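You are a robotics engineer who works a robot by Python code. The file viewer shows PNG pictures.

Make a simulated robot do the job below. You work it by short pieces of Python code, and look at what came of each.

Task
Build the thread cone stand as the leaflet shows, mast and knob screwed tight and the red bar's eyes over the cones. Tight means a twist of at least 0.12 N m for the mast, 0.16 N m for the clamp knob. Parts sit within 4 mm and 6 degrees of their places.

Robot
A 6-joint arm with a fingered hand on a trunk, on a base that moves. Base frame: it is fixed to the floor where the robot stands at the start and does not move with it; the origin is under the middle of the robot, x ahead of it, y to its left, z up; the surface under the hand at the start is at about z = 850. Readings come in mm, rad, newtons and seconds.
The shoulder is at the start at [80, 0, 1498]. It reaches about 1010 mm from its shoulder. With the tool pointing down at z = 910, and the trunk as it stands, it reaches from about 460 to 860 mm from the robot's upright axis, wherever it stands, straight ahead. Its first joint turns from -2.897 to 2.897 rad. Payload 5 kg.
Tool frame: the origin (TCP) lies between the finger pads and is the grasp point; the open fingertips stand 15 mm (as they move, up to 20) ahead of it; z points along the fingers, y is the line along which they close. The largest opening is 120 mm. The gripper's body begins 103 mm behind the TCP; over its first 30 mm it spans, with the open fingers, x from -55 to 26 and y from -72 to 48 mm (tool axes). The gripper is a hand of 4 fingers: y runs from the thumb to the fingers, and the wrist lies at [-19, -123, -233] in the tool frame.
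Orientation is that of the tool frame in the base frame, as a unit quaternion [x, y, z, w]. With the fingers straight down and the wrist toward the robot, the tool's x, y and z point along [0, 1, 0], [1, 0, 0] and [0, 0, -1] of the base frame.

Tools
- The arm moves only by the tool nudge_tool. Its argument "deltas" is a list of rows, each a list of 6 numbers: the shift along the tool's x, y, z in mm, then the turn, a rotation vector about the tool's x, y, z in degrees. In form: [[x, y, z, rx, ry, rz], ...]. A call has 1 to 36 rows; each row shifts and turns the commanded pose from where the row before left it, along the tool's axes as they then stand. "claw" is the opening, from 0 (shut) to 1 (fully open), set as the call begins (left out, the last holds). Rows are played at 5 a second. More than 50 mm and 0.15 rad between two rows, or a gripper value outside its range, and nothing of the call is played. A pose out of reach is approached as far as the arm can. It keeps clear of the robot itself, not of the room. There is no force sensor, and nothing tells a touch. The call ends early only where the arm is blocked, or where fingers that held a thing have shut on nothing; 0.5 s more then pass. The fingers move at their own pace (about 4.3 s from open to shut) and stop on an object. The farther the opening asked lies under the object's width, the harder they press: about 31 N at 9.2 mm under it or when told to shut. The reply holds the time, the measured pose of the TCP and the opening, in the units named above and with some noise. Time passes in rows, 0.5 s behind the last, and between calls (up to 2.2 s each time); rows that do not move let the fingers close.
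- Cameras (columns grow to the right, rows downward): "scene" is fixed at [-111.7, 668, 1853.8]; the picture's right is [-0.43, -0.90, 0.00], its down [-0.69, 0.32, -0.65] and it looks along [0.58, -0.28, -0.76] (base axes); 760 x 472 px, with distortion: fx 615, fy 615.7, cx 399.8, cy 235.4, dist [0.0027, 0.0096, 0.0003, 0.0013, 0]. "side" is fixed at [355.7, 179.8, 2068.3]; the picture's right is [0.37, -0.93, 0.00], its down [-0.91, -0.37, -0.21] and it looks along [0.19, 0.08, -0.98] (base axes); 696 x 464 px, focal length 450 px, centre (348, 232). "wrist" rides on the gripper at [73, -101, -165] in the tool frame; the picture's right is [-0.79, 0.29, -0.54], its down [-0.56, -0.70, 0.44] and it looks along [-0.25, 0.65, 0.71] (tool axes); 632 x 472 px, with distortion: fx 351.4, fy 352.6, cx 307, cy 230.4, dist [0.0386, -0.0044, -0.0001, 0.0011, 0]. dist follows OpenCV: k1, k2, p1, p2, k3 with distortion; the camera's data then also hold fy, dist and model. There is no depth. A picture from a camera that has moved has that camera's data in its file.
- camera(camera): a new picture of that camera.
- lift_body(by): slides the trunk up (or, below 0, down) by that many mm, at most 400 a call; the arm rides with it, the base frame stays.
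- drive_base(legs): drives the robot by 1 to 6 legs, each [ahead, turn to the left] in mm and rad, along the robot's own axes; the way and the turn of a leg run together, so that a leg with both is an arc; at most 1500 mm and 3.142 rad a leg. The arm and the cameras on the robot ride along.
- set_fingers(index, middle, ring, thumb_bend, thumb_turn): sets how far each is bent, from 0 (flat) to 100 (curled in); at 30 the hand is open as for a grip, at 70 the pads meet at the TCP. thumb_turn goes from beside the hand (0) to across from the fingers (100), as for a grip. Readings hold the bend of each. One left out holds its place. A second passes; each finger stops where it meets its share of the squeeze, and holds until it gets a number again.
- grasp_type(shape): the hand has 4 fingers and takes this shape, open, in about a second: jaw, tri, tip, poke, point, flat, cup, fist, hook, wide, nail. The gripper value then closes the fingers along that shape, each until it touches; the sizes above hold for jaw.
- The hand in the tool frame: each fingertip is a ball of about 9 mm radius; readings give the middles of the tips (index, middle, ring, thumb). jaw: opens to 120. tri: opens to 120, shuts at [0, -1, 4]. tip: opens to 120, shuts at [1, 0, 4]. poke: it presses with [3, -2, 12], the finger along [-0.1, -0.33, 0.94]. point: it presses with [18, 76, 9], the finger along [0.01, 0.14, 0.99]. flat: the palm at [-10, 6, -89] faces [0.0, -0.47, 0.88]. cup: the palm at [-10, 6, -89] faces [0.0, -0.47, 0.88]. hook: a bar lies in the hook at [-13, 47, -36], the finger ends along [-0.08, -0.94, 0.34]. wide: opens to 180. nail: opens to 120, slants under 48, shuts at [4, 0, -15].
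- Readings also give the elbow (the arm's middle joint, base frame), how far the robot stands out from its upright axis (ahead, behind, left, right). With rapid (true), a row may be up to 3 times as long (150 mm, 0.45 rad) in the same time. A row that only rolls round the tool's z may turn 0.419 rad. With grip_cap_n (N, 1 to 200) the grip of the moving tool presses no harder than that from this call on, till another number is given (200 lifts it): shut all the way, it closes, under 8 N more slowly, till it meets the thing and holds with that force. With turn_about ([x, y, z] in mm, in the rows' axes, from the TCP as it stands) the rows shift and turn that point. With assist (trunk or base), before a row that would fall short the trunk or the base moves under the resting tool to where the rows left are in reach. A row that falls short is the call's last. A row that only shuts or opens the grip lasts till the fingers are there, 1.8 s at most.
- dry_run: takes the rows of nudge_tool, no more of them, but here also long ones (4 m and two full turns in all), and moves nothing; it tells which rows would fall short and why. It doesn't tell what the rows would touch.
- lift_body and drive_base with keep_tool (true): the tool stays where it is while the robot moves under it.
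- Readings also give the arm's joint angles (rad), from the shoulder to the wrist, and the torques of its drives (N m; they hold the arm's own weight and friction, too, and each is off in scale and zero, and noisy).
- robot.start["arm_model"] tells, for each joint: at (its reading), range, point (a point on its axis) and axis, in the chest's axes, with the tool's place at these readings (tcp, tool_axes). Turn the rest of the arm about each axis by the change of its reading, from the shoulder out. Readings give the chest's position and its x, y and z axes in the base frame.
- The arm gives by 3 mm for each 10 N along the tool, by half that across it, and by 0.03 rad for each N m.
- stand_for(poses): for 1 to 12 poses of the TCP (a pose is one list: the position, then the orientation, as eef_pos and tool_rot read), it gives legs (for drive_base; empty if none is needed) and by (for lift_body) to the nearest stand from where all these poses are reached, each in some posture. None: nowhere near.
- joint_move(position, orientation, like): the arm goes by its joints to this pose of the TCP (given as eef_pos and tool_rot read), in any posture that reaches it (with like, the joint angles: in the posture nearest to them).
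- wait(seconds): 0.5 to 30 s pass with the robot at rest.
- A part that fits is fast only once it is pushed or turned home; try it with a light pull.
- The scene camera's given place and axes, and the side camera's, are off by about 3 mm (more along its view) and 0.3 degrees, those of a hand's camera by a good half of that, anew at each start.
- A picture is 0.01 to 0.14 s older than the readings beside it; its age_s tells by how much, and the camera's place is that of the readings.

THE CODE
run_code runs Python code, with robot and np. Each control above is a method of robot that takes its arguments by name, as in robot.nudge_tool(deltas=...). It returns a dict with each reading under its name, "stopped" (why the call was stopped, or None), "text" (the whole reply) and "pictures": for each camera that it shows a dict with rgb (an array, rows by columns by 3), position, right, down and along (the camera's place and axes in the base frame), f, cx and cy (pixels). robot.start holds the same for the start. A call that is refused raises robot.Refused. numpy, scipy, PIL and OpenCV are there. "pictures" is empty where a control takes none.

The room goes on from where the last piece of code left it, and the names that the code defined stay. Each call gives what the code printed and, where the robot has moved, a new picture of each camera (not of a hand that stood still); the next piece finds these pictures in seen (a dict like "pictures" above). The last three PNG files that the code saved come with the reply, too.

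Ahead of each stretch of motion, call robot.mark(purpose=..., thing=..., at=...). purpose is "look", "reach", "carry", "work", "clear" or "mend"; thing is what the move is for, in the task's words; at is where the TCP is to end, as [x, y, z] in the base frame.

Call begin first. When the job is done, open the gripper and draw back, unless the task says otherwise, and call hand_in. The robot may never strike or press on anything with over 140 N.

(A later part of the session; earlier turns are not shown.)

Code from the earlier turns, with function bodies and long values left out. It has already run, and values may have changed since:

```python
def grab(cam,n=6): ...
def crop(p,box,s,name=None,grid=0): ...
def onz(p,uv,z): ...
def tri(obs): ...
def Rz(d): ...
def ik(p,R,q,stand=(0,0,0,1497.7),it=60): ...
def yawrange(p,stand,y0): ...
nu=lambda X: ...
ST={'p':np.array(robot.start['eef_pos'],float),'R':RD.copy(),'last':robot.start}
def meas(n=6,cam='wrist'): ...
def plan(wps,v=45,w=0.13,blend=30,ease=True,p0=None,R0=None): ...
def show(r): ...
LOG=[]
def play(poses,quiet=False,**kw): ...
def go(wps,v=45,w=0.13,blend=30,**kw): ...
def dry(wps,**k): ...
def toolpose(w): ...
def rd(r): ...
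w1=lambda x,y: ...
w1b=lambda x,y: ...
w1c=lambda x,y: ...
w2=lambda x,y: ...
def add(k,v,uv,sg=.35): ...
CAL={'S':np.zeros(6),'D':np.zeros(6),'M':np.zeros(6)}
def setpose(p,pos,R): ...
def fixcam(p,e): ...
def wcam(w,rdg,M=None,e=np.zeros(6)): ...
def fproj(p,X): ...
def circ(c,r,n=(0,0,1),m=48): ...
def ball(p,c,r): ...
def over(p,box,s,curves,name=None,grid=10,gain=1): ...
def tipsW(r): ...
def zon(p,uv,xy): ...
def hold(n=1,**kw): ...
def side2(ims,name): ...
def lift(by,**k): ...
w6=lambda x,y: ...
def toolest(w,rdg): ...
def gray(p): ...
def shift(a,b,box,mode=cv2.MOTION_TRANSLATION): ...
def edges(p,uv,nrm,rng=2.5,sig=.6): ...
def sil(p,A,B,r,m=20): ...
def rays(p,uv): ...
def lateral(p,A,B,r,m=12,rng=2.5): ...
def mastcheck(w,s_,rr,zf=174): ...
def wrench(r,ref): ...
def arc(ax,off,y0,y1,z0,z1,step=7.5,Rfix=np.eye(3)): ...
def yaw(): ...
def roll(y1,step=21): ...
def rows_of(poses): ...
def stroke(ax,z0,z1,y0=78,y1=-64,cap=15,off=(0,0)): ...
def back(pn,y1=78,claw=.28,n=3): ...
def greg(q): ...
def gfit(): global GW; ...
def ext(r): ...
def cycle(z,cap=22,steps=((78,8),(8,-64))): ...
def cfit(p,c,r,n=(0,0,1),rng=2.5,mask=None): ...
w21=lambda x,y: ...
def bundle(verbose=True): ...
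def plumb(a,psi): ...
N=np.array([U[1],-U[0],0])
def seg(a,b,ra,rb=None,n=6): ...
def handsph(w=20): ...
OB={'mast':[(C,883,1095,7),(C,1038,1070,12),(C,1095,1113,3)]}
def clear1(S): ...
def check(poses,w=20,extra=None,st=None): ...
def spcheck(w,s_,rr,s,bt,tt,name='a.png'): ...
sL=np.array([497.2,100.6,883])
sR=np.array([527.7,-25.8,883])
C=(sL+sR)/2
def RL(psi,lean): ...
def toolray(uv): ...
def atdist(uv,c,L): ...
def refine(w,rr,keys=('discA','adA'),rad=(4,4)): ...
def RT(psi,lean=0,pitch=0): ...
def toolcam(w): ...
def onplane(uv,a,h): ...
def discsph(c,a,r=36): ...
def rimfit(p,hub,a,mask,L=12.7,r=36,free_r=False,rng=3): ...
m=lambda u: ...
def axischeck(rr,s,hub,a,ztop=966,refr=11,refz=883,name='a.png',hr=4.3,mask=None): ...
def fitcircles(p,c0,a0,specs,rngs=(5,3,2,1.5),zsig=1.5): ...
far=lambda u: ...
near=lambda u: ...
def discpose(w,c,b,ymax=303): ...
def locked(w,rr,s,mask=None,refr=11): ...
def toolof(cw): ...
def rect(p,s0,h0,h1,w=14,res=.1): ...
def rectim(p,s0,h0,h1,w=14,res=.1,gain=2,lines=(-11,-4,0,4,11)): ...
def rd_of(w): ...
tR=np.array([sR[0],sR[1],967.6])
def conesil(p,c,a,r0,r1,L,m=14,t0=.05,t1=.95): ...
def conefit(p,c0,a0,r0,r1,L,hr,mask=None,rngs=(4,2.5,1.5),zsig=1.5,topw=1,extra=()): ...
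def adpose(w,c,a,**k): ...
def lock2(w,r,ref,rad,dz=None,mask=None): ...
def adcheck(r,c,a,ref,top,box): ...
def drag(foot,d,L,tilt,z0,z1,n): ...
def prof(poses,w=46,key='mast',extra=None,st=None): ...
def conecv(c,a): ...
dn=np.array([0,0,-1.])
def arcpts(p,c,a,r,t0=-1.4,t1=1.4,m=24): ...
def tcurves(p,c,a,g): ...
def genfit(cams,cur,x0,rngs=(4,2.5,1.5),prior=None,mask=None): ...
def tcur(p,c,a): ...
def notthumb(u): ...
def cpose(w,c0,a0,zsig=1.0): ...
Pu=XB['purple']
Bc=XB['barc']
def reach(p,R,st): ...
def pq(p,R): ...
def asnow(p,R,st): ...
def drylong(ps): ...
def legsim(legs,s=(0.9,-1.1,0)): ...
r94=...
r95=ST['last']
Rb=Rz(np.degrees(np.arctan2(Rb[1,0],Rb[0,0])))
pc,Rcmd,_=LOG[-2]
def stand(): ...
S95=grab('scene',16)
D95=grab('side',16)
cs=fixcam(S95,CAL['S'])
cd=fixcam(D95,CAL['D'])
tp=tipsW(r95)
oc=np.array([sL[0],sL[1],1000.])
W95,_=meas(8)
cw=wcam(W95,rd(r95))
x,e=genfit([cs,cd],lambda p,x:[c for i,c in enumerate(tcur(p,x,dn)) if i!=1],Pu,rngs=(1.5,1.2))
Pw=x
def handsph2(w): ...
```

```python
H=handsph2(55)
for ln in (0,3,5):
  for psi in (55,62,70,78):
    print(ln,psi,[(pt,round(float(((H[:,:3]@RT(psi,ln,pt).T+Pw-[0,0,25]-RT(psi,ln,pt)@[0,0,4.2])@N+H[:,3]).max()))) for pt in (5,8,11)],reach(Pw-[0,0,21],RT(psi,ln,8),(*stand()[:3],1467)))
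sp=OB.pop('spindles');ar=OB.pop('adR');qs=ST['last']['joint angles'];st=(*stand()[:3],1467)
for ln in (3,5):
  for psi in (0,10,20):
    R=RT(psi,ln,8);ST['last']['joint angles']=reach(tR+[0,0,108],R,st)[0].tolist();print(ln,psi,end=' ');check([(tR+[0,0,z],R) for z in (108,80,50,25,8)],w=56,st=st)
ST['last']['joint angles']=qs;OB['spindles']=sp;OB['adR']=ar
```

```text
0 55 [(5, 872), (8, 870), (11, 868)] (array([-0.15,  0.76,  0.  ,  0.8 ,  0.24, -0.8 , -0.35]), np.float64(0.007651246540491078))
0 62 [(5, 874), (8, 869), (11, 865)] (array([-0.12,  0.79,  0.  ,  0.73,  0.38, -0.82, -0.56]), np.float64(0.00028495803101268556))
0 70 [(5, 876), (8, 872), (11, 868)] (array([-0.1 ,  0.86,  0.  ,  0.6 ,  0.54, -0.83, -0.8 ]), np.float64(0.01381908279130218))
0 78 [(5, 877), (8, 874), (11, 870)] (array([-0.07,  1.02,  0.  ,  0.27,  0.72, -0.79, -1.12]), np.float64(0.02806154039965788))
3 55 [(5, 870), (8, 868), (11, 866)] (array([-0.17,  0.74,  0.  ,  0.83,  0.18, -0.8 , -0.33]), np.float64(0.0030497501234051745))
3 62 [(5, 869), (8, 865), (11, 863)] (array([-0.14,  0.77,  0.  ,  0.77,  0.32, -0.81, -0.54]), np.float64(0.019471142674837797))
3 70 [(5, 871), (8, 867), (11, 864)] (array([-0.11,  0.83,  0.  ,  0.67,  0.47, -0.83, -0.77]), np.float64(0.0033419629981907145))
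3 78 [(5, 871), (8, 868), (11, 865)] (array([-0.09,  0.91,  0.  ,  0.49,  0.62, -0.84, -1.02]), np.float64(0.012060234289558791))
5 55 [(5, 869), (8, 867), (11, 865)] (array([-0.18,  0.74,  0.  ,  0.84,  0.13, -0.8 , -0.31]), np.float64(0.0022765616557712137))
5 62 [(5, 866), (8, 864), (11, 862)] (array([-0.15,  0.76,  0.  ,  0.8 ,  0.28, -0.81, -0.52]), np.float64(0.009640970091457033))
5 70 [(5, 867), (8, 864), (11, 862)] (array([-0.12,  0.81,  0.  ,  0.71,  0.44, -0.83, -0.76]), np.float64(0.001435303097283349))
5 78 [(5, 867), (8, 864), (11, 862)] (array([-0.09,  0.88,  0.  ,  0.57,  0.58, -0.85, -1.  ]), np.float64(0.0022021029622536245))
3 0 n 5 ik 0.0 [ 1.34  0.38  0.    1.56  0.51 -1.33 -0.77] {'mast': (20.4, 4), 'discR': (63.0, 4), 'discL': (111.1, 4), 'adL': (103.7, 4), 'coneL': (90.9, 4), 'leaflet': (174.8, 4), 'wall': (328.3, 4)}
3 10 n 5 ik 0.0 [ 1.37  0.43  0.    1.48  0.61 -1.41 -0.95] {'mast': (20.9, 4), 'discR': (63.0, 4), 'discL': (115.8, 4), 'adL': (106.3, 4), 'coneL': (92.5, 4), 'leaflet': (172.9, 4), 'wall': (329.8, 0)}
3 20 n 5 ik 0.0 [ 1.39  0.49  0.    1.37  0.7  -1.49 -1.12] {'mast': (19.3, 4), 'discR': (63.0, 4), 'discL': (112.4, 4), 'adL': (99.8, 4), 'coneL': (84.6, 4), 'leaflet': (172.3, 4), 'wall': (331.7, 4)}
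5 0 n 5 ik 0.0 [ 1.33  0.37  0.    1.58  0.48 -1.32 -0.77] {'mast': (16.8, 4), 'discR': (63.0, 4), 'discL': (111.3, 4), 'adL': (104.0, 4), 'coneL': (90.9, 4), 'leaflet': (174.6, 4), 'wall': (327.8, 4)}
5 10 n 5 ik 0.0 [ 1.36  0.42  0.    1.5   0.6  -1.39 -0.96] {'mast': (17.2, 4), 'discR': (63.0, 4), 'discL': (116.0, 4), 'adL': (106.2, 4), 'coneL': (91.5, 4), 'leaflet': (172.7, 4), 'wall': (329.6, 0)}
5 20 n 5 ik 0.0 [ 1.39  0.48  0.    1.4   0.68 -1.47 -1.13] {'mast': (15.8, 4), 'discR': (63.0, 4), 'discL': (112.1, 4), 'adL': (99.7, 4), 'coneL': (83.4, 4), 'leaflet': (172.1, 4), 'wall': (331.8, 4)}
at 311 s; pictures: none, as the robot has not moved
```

```python
RP=RT(62,3,9);pP=Pw-[0,0,24]-RP@[0,.3,4.2]
pa=pP+[0,0,122]-8*N
P=plan([(pa,RP)],v=42);check(P,w=55);print(robot.dry_run(deltas=rows_of(P))['text'][:100])
r=play(P,claw=.46)
r=lift(-76);print(ext(r));r96=r
W96,_=meas(6);S96=grab('scene',12);D96=grab('side',12)
p,R=rd(r);cP,aP,i0=cpose(W96,R.T@(Pw+[0,0,.8]-p),R.T@dn);print(p+R@cP,R@aP)
cw=wcam(W96,rd(r));over(cw,(150,220,380,420),4.5,tcur(cw,p+R@cP,R@aP),gain=1.6,name='a.png')
side2([crop(S96,(20,250,180,410),5),crop(D96,(60,100,180,220),6.6)],'b.png')
```

```text
n 11 ik 0.0 [-0.14  0.72  0.    1.02  0.28 -0.98 -0.47] {'mast': (483.0, 5), 'discR': (564.7, 2), 'discL': (469.5, 4), 'adL': (462.6, 4), 'coneL': (440.4, 4), 'spindles': (464.5, 4), 'adR': (563.6, 3), 'leaflet': (267.7, 10), 'wall': (28.7, 10)}
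every row is in reach
fingertips at the last pose, as now bent (base frame): [[571.0, 925.0, 1065.0]
t 313.5 stop None pos [561.1, 883.2, 1065.6] err [ 1.06 -3.18  1.56] rerr [-0.   -0.17 -0.35] w 55.4
  tips [[10.6, 37.6, 5.1], [-11.0, 37.2, 3.8], [-32.9, -7.9, -65.6], [0.2, -36.7, 2.8]] bend [51.0, 52.0, 95.0, 50.0, 100.0]
  q [-0.138, 0.712, 0.0, 1.033, 0.281, -0.984, -0.463] tq [0.04, 27.27, 0.64, 11.01, 0.87, 1.46, 0.35] chest [-62.4, 287.3, 1537.5] elbow [228.9, 521.0, 1254.8]
t 314.9 stop None pos [559.9, 884.0, 990.3] err [-0.14 -2.38  2.26] rerr [ 0.11 -0.2  -0.34] w 55.4
  tips [[10.6, 37.6, 5.1], [-11.0, 37.2, 3.8], [-32.9, -7.9, -65.6], [0.2, -36.7, 2.8]] bend [51.0, 52.0, 95.0, 50.0, 100.0]
  q [-0.138, 0.712, 0.0, 1.035, 0.279, -0.983, -0.461] tq [0.0, 27.07, 0.51, 10.74, 1.02, 1.66, 0.27] chest [-62.3, 288.2, 1462.7] elbow [232.0, 519.6, 1178.9]
[-0.96 -1.21  1.38 -0.06  0.01 -0.08]
top [-1.69  2.5  25.28] axis [0.059, -0.168, 0.984] foot [  4.84 -16.2  135.01] at tips [-2.94  6.1   4.2 ] 0.12
[565.66 888.29 965.87] [-0.01 -0.01 -1.  ]
at 315 s; pictures: scene, wrist, side, a.png, b.png
```

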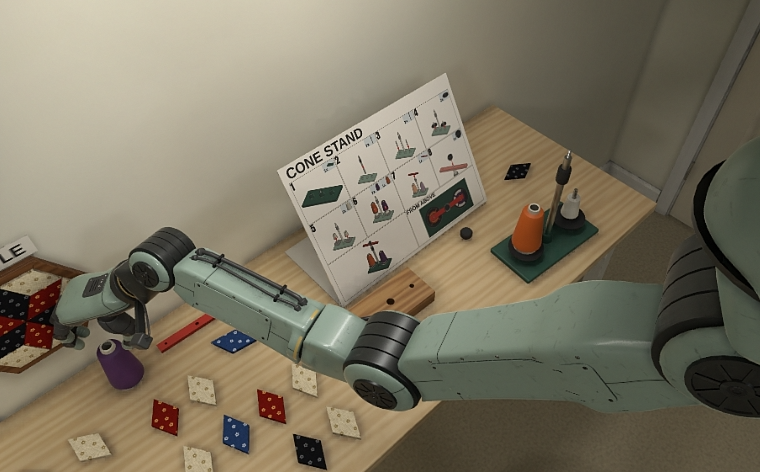

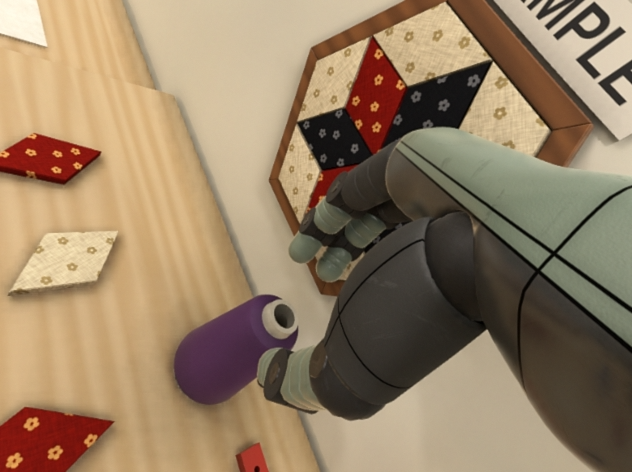

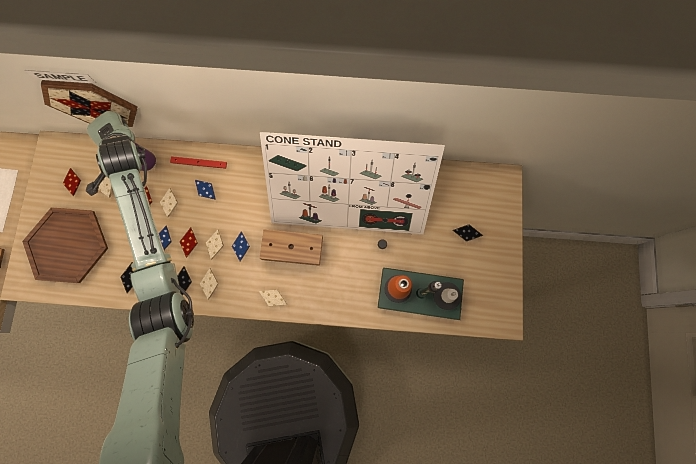

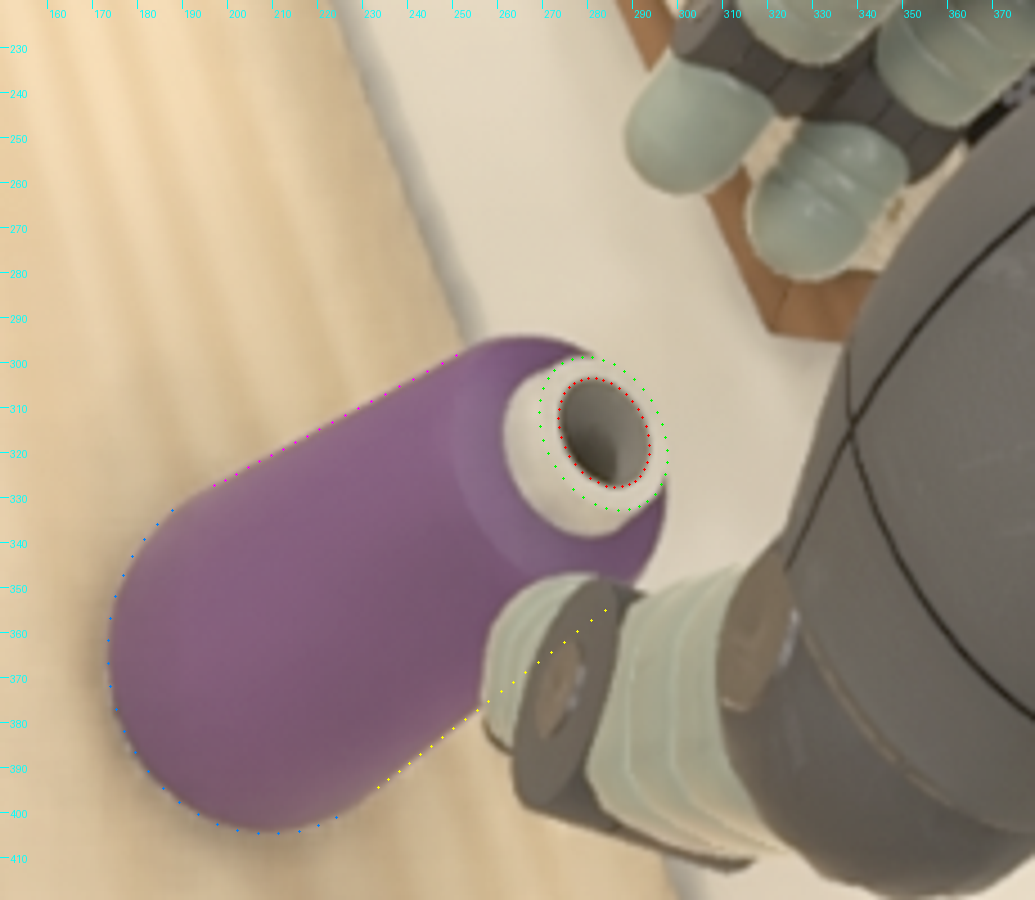

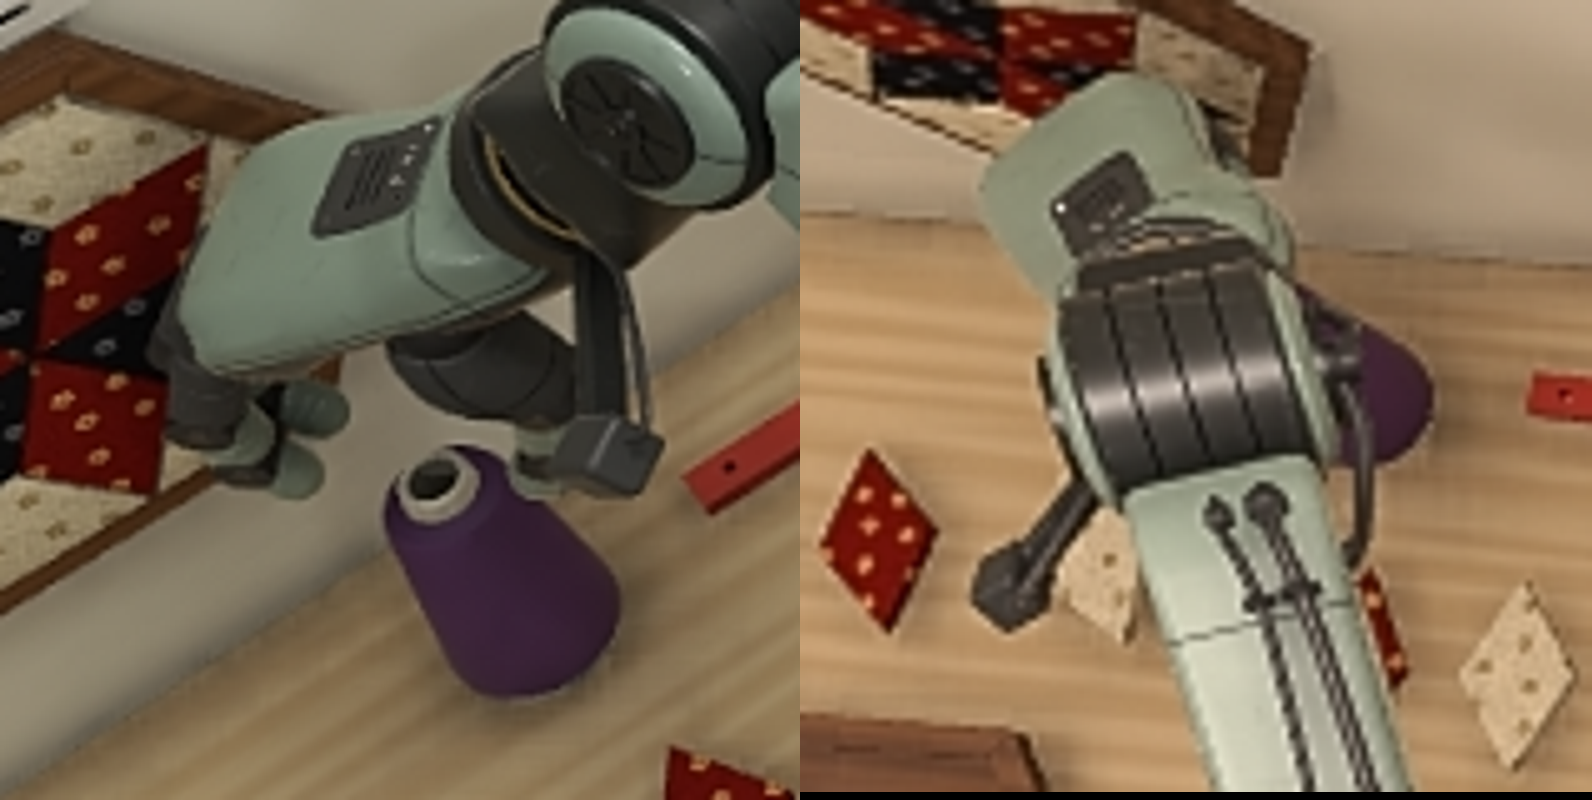

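```python
p0=ST['p'].copy()
r=go([(p0+[4.6,2.6,-18],RP),(p0+[5.1,2.8,-44.3],RP)],v=14,blend=6);e_=ext(r);print(e_);r97=r
W97,_=meas(6)
c0=cP+RP.T@np.array([-5.1,-3.3,44.3]);cP1,aP1,i0=cpose(W97,c0,RP.T@dn);i0.save('a.png')
```

```text
t 316.4 stop None pos [565.9, 886.0, 946.6] err [ 0.76 -3.18  2.86] rerr [ 0.11 -0.2  -0.34] w 55.4
  tips [[10.6, 37.6, 5.1], [-11.0, 37.2, 3.8], [-32.9, -7.9, -65.6], [0.2, -36.7, 2.8]] bend [51.0, 52.0, 95.0, 50.0, 100.0]
  q [-0.136, 0.731, 0.0, 0.871, 0.314, -0.846, -0.517] tq [0.21, 27.42, 0.58, 11.22, 0.94, 1.51, 0.33] chest [-62.1, 288.4, 1462.7] elbow [236.1, 525.0, 1183.7]
[ 0.27  0.36 -0.22 -0.02  0.09  0.1 ]
top [ -0.94   4.67 -18.82] axis [0.058, -0.165, 0.985] foot [  5.55 -13.72  90.96] at tips [0.42 0.82 4.2 ] 0.18
at 316 s; pictures: scene, wrist, side, a.png
```

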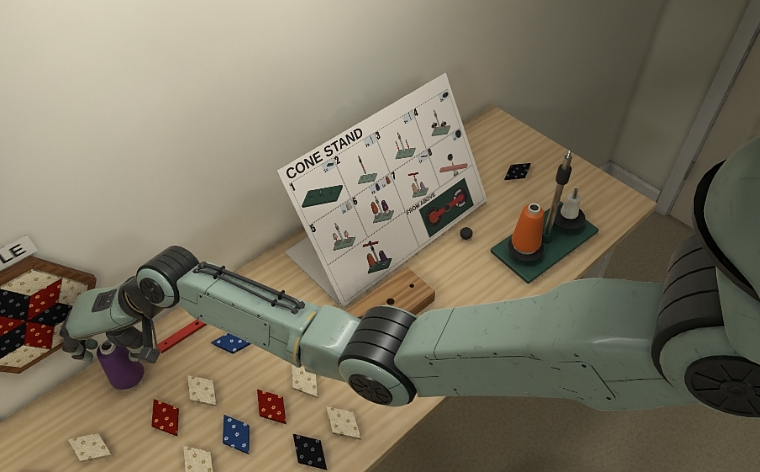

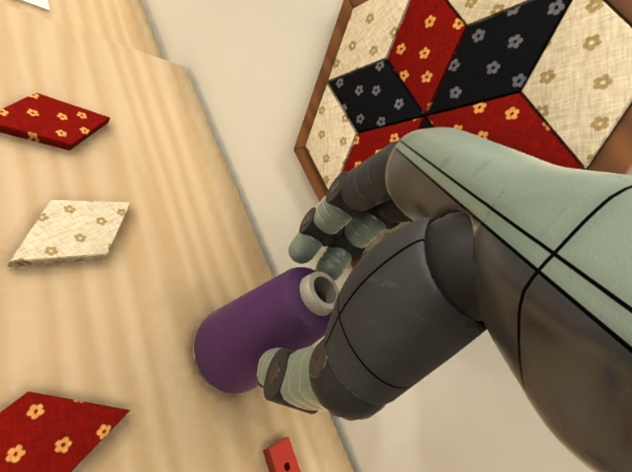

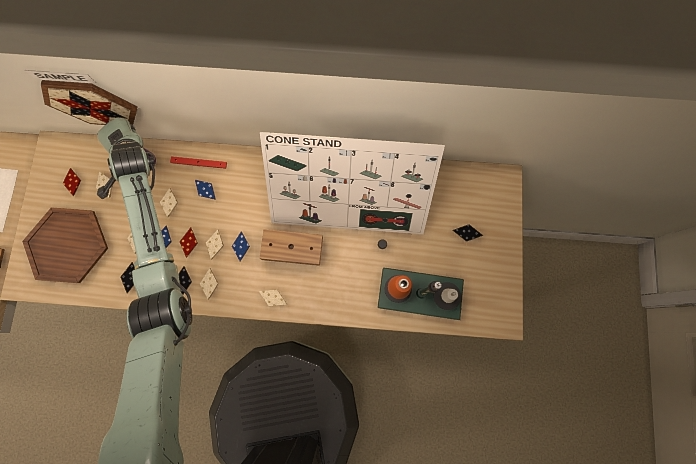

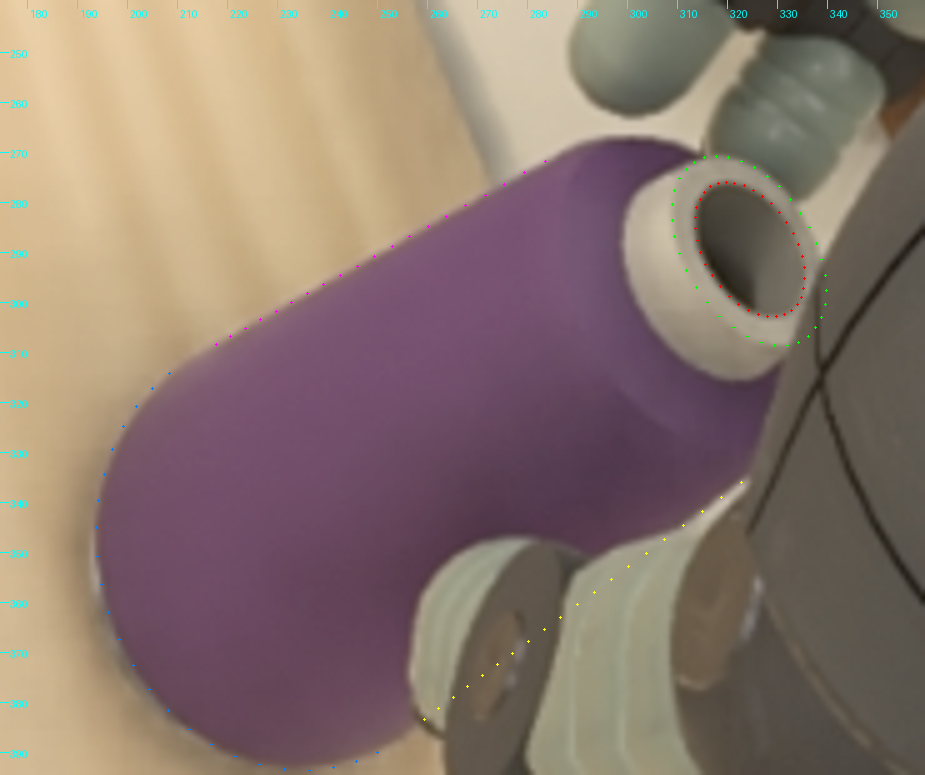

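```python
p0=ST['p'].copy();d=RP@[.3,2,0];d[2]=-1.5
r=play([(p0+d*s,RP) for s in (.4,.8,1,1,1)],claw=0,grip_cap_n=12);print(ext(r))
W98,_=meas(6);cP2,aP2,i1=cpose(W98,cP1+[-.3,-3.5,-1.5],aP1+[0,.02,0]);i1.save('a.png')
fP=cP2+111.5*aP2;Rq=plumb(aP2,5);pH=tR+[.5,2,18]-Rq@fP
ex=seg(cP2+25*aP2,cP2+90*aP2,22,29,6);p0=ST['p'].copy()
wps=[(p0+[0,0,40]-6*N,RP),(np.array([470,650,1070.]),plumb(aP2,40)),(np.array([405,250,1100.]),plumb(aP2,5)),(np.array([405,0,1100.]),plumb(aP2,-10)),(np.array([470,-62,1088.]),plumb(aP2,0)),(pH,Rq)]
P=plan(wps,v=44,blend=60)+[(pH,Rq)];check(P,w=36,extra=ex);o=prof(P,36,extra=ex)
wps=[(p0+[0,0,40]-6*N,RP),(np.array([480,640,1070.]),plumb(aP2,38)),(np.array([560,260,1110.]),plumb(aP2,12)),(np.array([615,50,1112.]),plumb(aP2,0)),(np.array([580,-28,1095.]),plumb(aP2,2)),(pH,Rq)]
P2=plan(wps,v=44,blend=60)+[(pH,Rq)];check(P2,w=36,extra=ex);o=prof(P2,36,extra=ex);o=prof(P2,36,'leaflet',extra=ex)
```

```text
t 317.9 stop None pos [565.2, 888.5, 943.4] err [-0.58 -2.57  1.16] rerr [ 0.11 -0.2  -0.34] w 32.8
  tips [[11.5, 25.4, 5.7], [-11.7, 27.0, 5.1], [-33.1, -8.0, -69.8], [0.0, -27.3, 3.6]] bend [59.0, 58.0, 97.0, 59.0, 100.0]
  q [-0.138, 0.742, 0.0, 0.846, 0.316, -0.831, -0.52] tq [0.09, 27.95, 0.57, 10.74, 0.91, 1.65, 0.27] chest [-62.2, 288.2, 1462.7] elbow [236.8, 527.3, 1187.1]
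[-1.2  -1.15  1.09  0.03  0.02 -0.02]
top [ -2.13   3.45 -20.97] axis [0.063, -0.17, 0.983] foot [  4.89 -15.54  88.68] at tips [-0.52 -0.91  4.2 ] 0.13
n 29 ik 0.0 [ 1.36  0.48  0.    1.71  0.56 -1.56 -0.72] {'mast': (25.1, 28), 'discR': (79.1, 27), 'discL': (122.1, 27), 'adL': (87.3, 20), 'coneL': (53.3, 20), 'spindles': (10.1, 27), 'adR': (34.1, 27), 'leaflet': (126.9, 10), 'wall': (24.3, 0)}
mast [(647, 492), (641, 486), (613, 472), (585, 463), (560, 458), (536, 455), (514, 451), (493, 446), (470, 439), (446, 431), (422, 419), (393, 405), (359, 391), (321, 375), (280, 360), (241, 347), (202, 335), (165, 322), (130, 308), (100, 296), (75, 287), (63, 282), (55, 274), (53, 257), (57, 236), (47, 210), (30, 189), (25, 179), (25, 179)]
n 28 ik 0.0 [ 1.36  0.48  0.    1.71  0.56 -1.56 -0.72] {'mast': (25.1, 27), 'discR': (79.1, 26), 'discL': (122.1, 26), 'adL': (100.0, 27), 'coneL': (66.8, 20), 'spindles': (10.1, 26), 'adR': (34.1, 26), 'leaflet': (75.7, 11), 'wall': (24.3, 0)}
mast [(647, 492), (641, 486), (613, 472), (585, 463), (560, 457), (535, 453), (513, 449), (491, 442), (465, 432), (435, 415), (405, 395), (375, 372), (344, 348), (311, 323), (276, 299), (243, 275), (205, 252), (167, 230), (131, 208), (99, 188), (74, 171), (50, 157), (35, 150), (35, 152), (43, 162), (29, 174), (25, 179), (25, 179)]
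leaflet [(231, 238), (236, 243), (234, 242), (233, 246), (223, 255), (209, 270), (181, 287), (155, 303), (128, 313), (100, 317), (81, 322), (75, 329), (81, 336), (87, 343), (93, 350), (99, 356), (104, 361), (108, 364), (111, 367), (113, 368), (115, 369), (118, 370), (131, 380), (156, 399), (181, 422), (194, 439), (200, 447), (200, 447)]
at 318 s; pictures: scene, wrist, side, a.png
```

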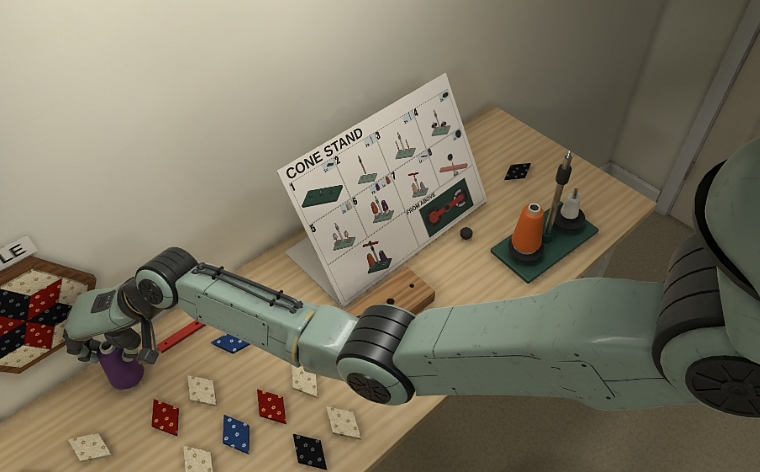

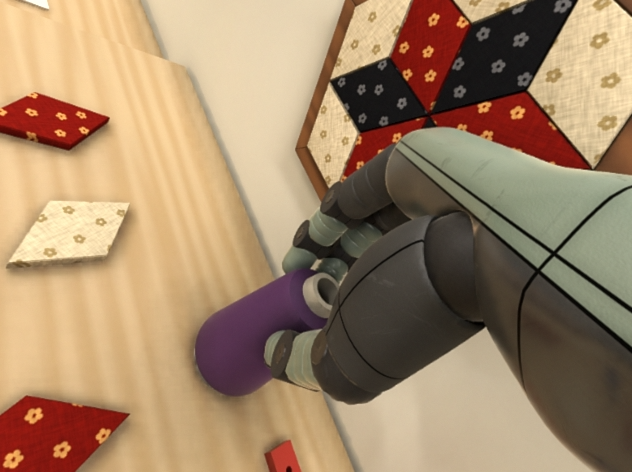

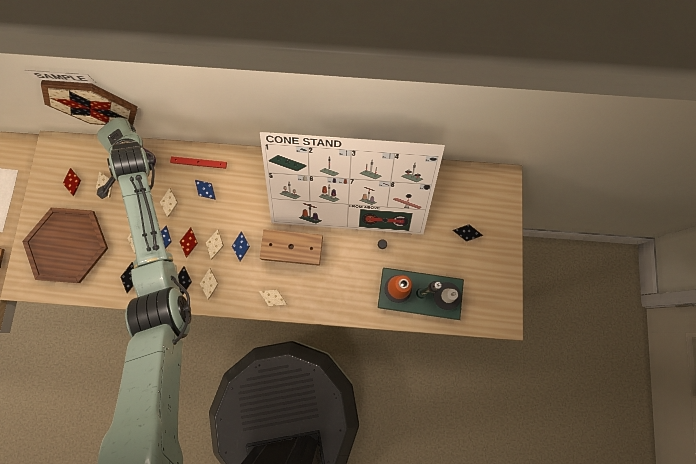

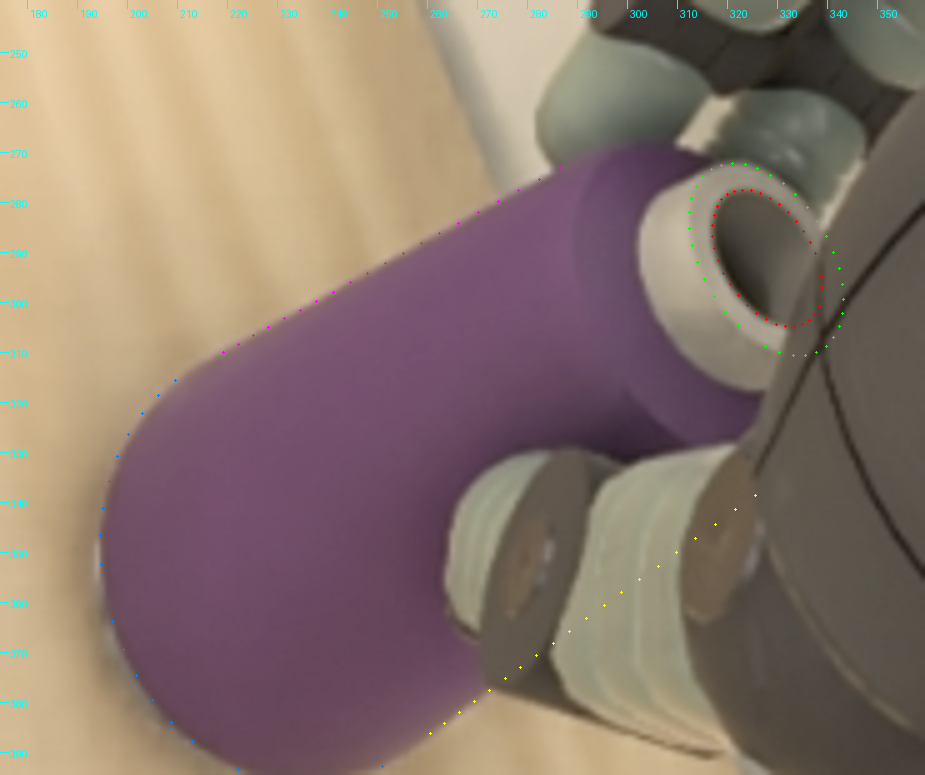

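```python
wps=[(p0+[0,0,40]-6*N,RP),(np.array([470,650,1070.]),plumb(aP2,40)),(np.array([412,250,1098.]),plumb(aP2,5)),(np.array([412,0,1098.]),plumb(aP2,-6)),(np.array([475,-60,1088.]),plumb(aP2,0)),(pH,Rq)]
P=plan(wps,v=40,blend=60)+[(pH,Rq)];check(P,w=36,extra=ex);o=prof(P,36,extra=ex)
t=robot.dry_run(deltas=rows_of(P))['text'];print(t[:200])
if t.startswith('every') and o.min()>=22:
    robot.mark(purpose='carry',thing='purple thread cone',at=(pH-[0,0,97]).round().tolist())
    r=play(P);print(ext(r));r99=r
    W99,_=meas(6);S99=grab('scene',16)
    cP3,aP3,i2=cpose(W99,cP2,aP2)
    cw=wcam(W99,rd(r));cs=fixcam(S99,CAL['S']);p,R=toolof(cw);print('foot',p+R@(cP3+111.5*aP3)-tR,R@aP3)
    side2([i2,over(cs,(535,120,615,235),7,tcur(cs,p+R@cP3,R@aP3),gain=1.5)],'b.png')
    over(cw,(0,150,330,472),3.5,[circ(sR+[0,0,4],36.3),circ(sR+[0,0,16],18.2),circ(sL+[1,0,4],36.3),circ(oc+[2.7,-.5,0],7.87),circ([C[0],C[1],1111],3),circ([C[0],C[1],1093],7)],gain=1.5,name='a.png')
```

```text
n 31 ik 0.0 [ 1.36  0.48  0.    1.71  0.56 -1.56 -0.72] {'mast': (25.1, 30), 'discR': (79.1, 29), 'discL': (121.9, 22), 'adL': (82.2, 22), 'coneL': (47.5, 22), 'spindles': (10.1, 29), 'adR': (34.1, 29), 'leaflet': (124.9, 11), 'wall': (24.1, 0)}
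mast [(647, 492), (643, 487), (618, 474), (592, 465), (568, 460), (545, 456), (525, 453), (505, 449), (484, 444), (463, 437), (441, 428), (418, 416), (390, 403), (359, 389), (324, 373), (286, 359), (249, 345), (212, 334), (177, 321), (142, 307), (110, 294), (85, 284), (63, 278), (55, 274), (48, 267), (47, 251), (55, 231), (45, 207), (29, 188), (25, 179), (25, 179)]
every row is in reach
fingertips at the last pose, as now bent (base frame): [[551.0, -13.0, 1072.0], [555.0, -35.0, 1074.0], [509.0, -57.0, 1142.0], [501.0, -29.0, 1065.0]]
t 324.3 stop None pos [527.4, -25.5, 1073.3] err [-0.92 -2.5  -2.46] rerr [ 0.3  -0.25 -0.16] w 33.0
  tips [[12.9, 23.1, 4.0], [-11.4, 26.0, 3.8], [-33.1, -4.6, -78.0], [-1.5, -27.3, 2.8]] bend [61.0, 59.0, 100.0, 59.0, 100.0]
  q [1.367, 0.476, 0.0, 1.707, 0.571, -1.559, -0.726] tq [0.53, 22.08, 0.73, 10.22, 1.54, 1.55, 0.32] chest [-61.8, 288.0, 1462.7] elbow [161.6, 169.9, 1118.7]
[ 0.14  0.09 -0.9   0.    0.18  0.01]
top [ -2.82   2.36 -21.56] axis [0.062, -0.148, 0.987] foot [  4.11 -14.15  88.49] at tips [-1.2 -1.5  4.2] 0.19
foot [ 1.3  -0.65 16.01] [ 0.03  0.01 -1.  ]
at 324 s; pictures: scene, wrist, side, b.png, a.png
```

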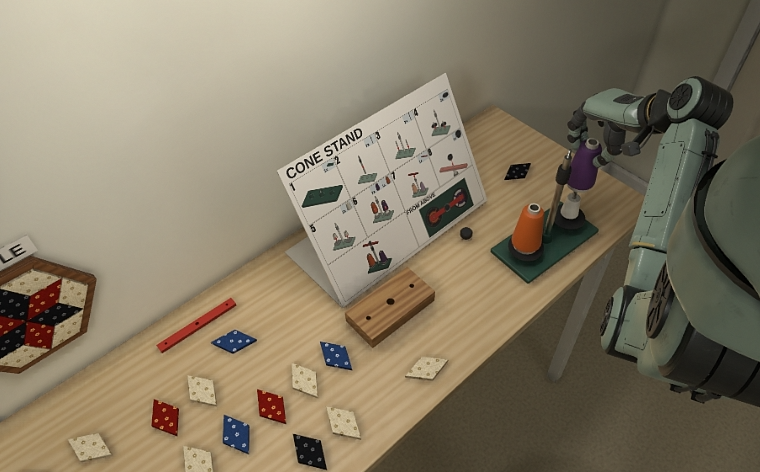

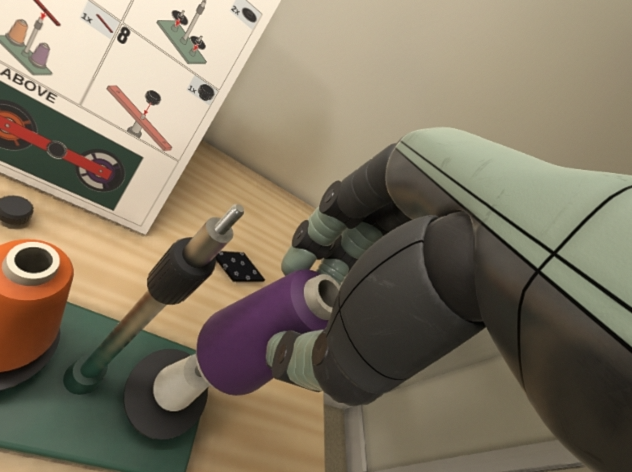

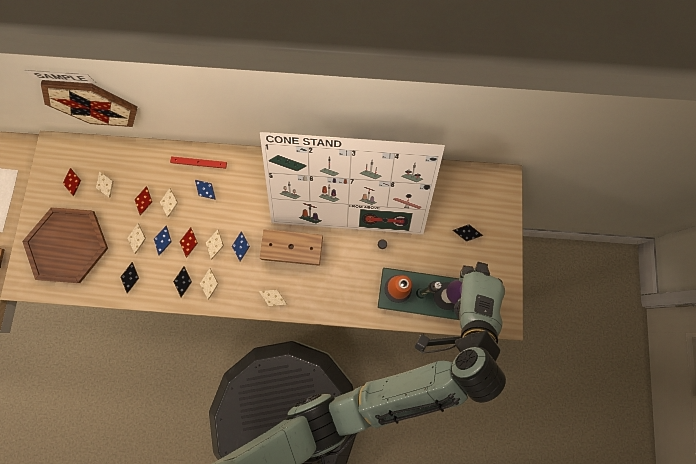

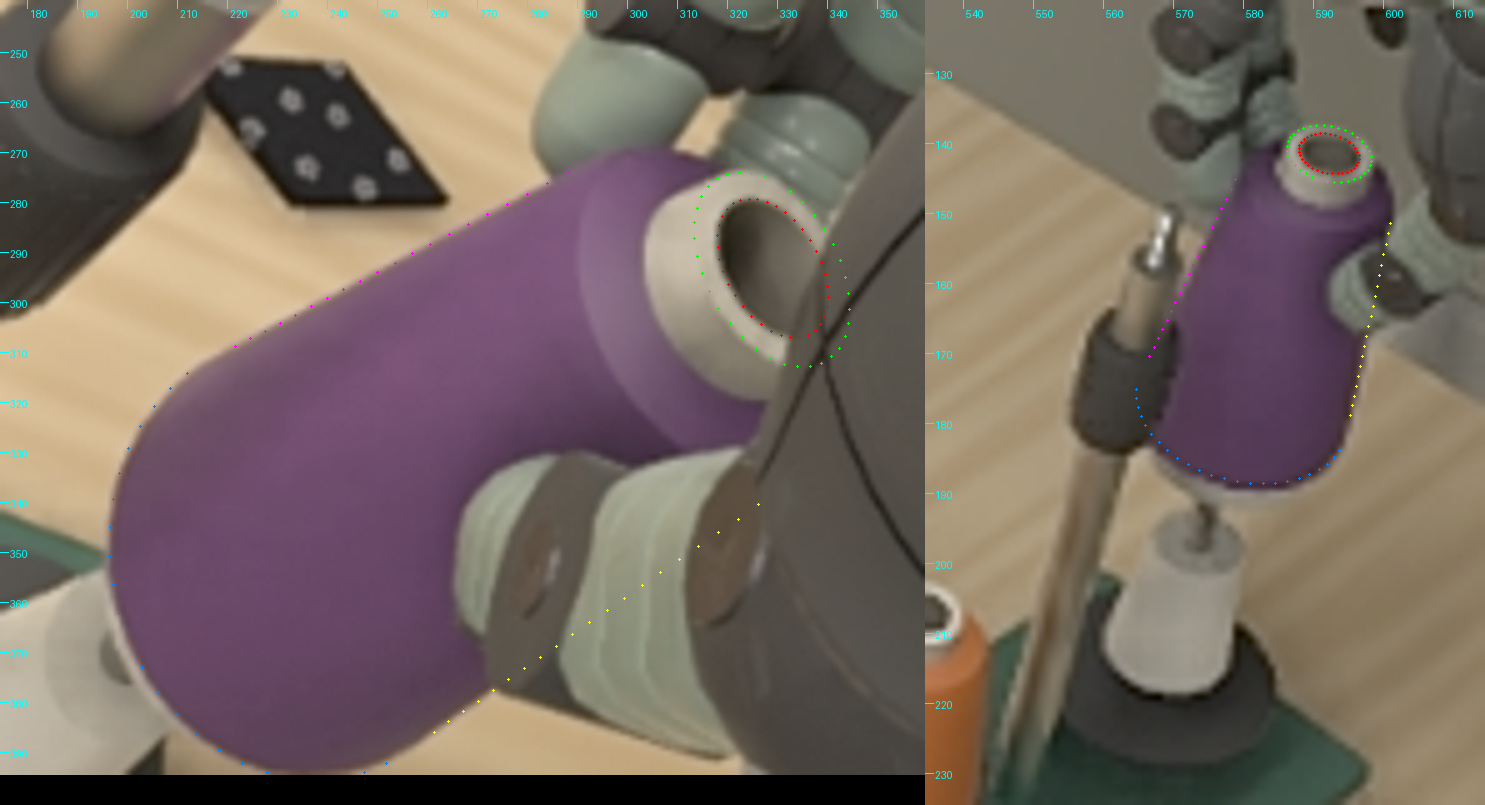

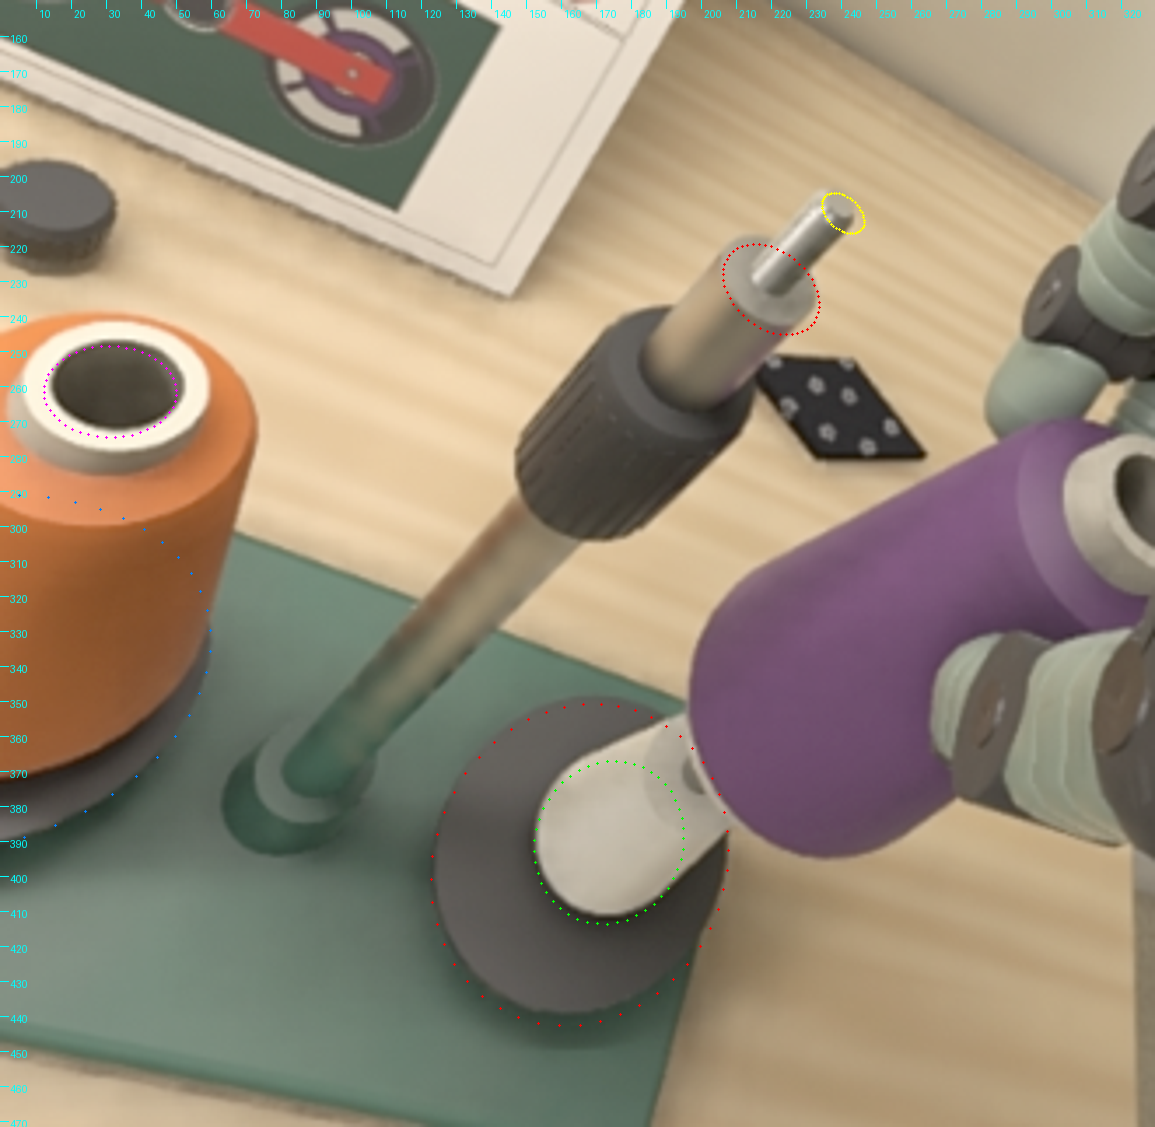

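```python
cw=lock2(W99,r99,sR+[0,0,4],36.3,mask=lambda u:(u[:,0]<185)|(u[:,1]>392));p,R=toolof(cw);fP=cP3+111.5*aP3
off=(p+R@fP)-(ST['p']+ST['R']@fP);print('real minus commanded foot',off)
Rq=plumb(aP3,5);tg=np.array([sR[0]-.75*off[0],sR[1]-.75*off[1],0])
P=plan([(tg+[0,0,960]-Rq@fP,Rq),(tg+[0,0,894]-Rq@fP,Rq)],v=15,blend=8)+[(tg+[0,0,z]-Rq@fP,Rq) for z in (891.5,889.3)]
check(P,w=34);check(P[-1:],w=55)
r=play(P);e_=ext(r);print(e_)
if e_[2]<1: r=play([(ST['p']-[0,0,1.5],Rq),(ST['p']-[0,0,3],Rq)]);print(ext(r))
r100=r;W100,_=meas(6);S100=grab('scene',16)
cP4,aP4,i2=cpose(W100,cP3,aP3)
cw=lock2(W100,r,sR+[0,0,4],36.3,mask=lambda u:u[:,0]<215);p,R=toolof(cw);print('foot-axis',p+R@(cP4+111.5*aP4)-sR,'top',p+R@cP4-sR)
cs=fixcam(S100,CAL['S']);side2([over(cw,(160,240,360,420),4.5,tcur(cw,p+R@cP4,R@aP4)+[circ(sR+[0,0,4],36.3)],gain=1.5),over(cs,(535,150,615,245),8,tcur(cs,p+R@cP4,R@aP4),gain=1.5)],'b.png')
```

```text
lock [-2.28 -1.1   0.  ] (np.float64(35.662184625837), 0.13494492317498796)
real minus commanded foot [-2.88 -3.12 -2.46]
n 10 ik 0.0 [ 1.35  0.4   0.    1.55  0.56 -1.37 -0.84] {'mast': (18.0, 9), 'discR': (64.0, 9), 'discL': (113.1, 9), 'adL': (103.2, 9), 'coneL': (89.8, 9), 'spindles': (8.8, 9), 'adR': (18.9, 9), 'leaflet': (178.5, 9), 'wall': (331.6, 9)}
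n 1 ik 0.0 [ 1.35  0.4   0.    1.55  0.56 -1.37 -0.84] {'mast': (18.0, 0), 'discR': (64.8, 0), 'discL': (112.5, 0), 'adL': (103.5, 0), 'coneL': (90.4, 0), 'spindles': (18.7, 0), 'adR': (21.5, 0), 'leaflet': (171.6, 0), 'wall': (325.5, 0)}
t 326.8 stop None pos [529.2, -25.9, 979.7] err [-1.4  -3.98  0.7 ] rerr [-0.   -0.42 -0.27] w 32.1
  tips [[10.8, 23.8, 5.5], [-11.4, 26.0, 3.8], [-33.1, -4.6, -78.0], [0.1, -26.8, 4.4]] bend [60.0, 59.0, 100.0, 59.0, 100.0]
  q [1.358, 0.401, 0.0, 1.543, 0.565, -1.363, -0.852] tq [0.87, 17.56, 0.61, 7.42, 0.59, 0.51, 0.14] chest [-62.7, 288.7, 1462.8] elbow [139.9, 191.1, 1103.0]
[ 0.16  1.26  6.5  -0.09  0.01 -0.15]
top [ -2.76   2.72 -21.79] axis [0.073, -0.159, 0.985] foot [  5.4  -15.    87.99] at tips [-0.82 -1.48  4.2 ] 0.11
lock [-1.74  1.71  0.  ] (np.float64(36.573869423372194), 0.12432128705048703)
foot-axis [-1.25  1.3   7.28] top [ -0.86   0.19 118.78]
at 327 s; pictures: scene, wrist, side, b.png
```

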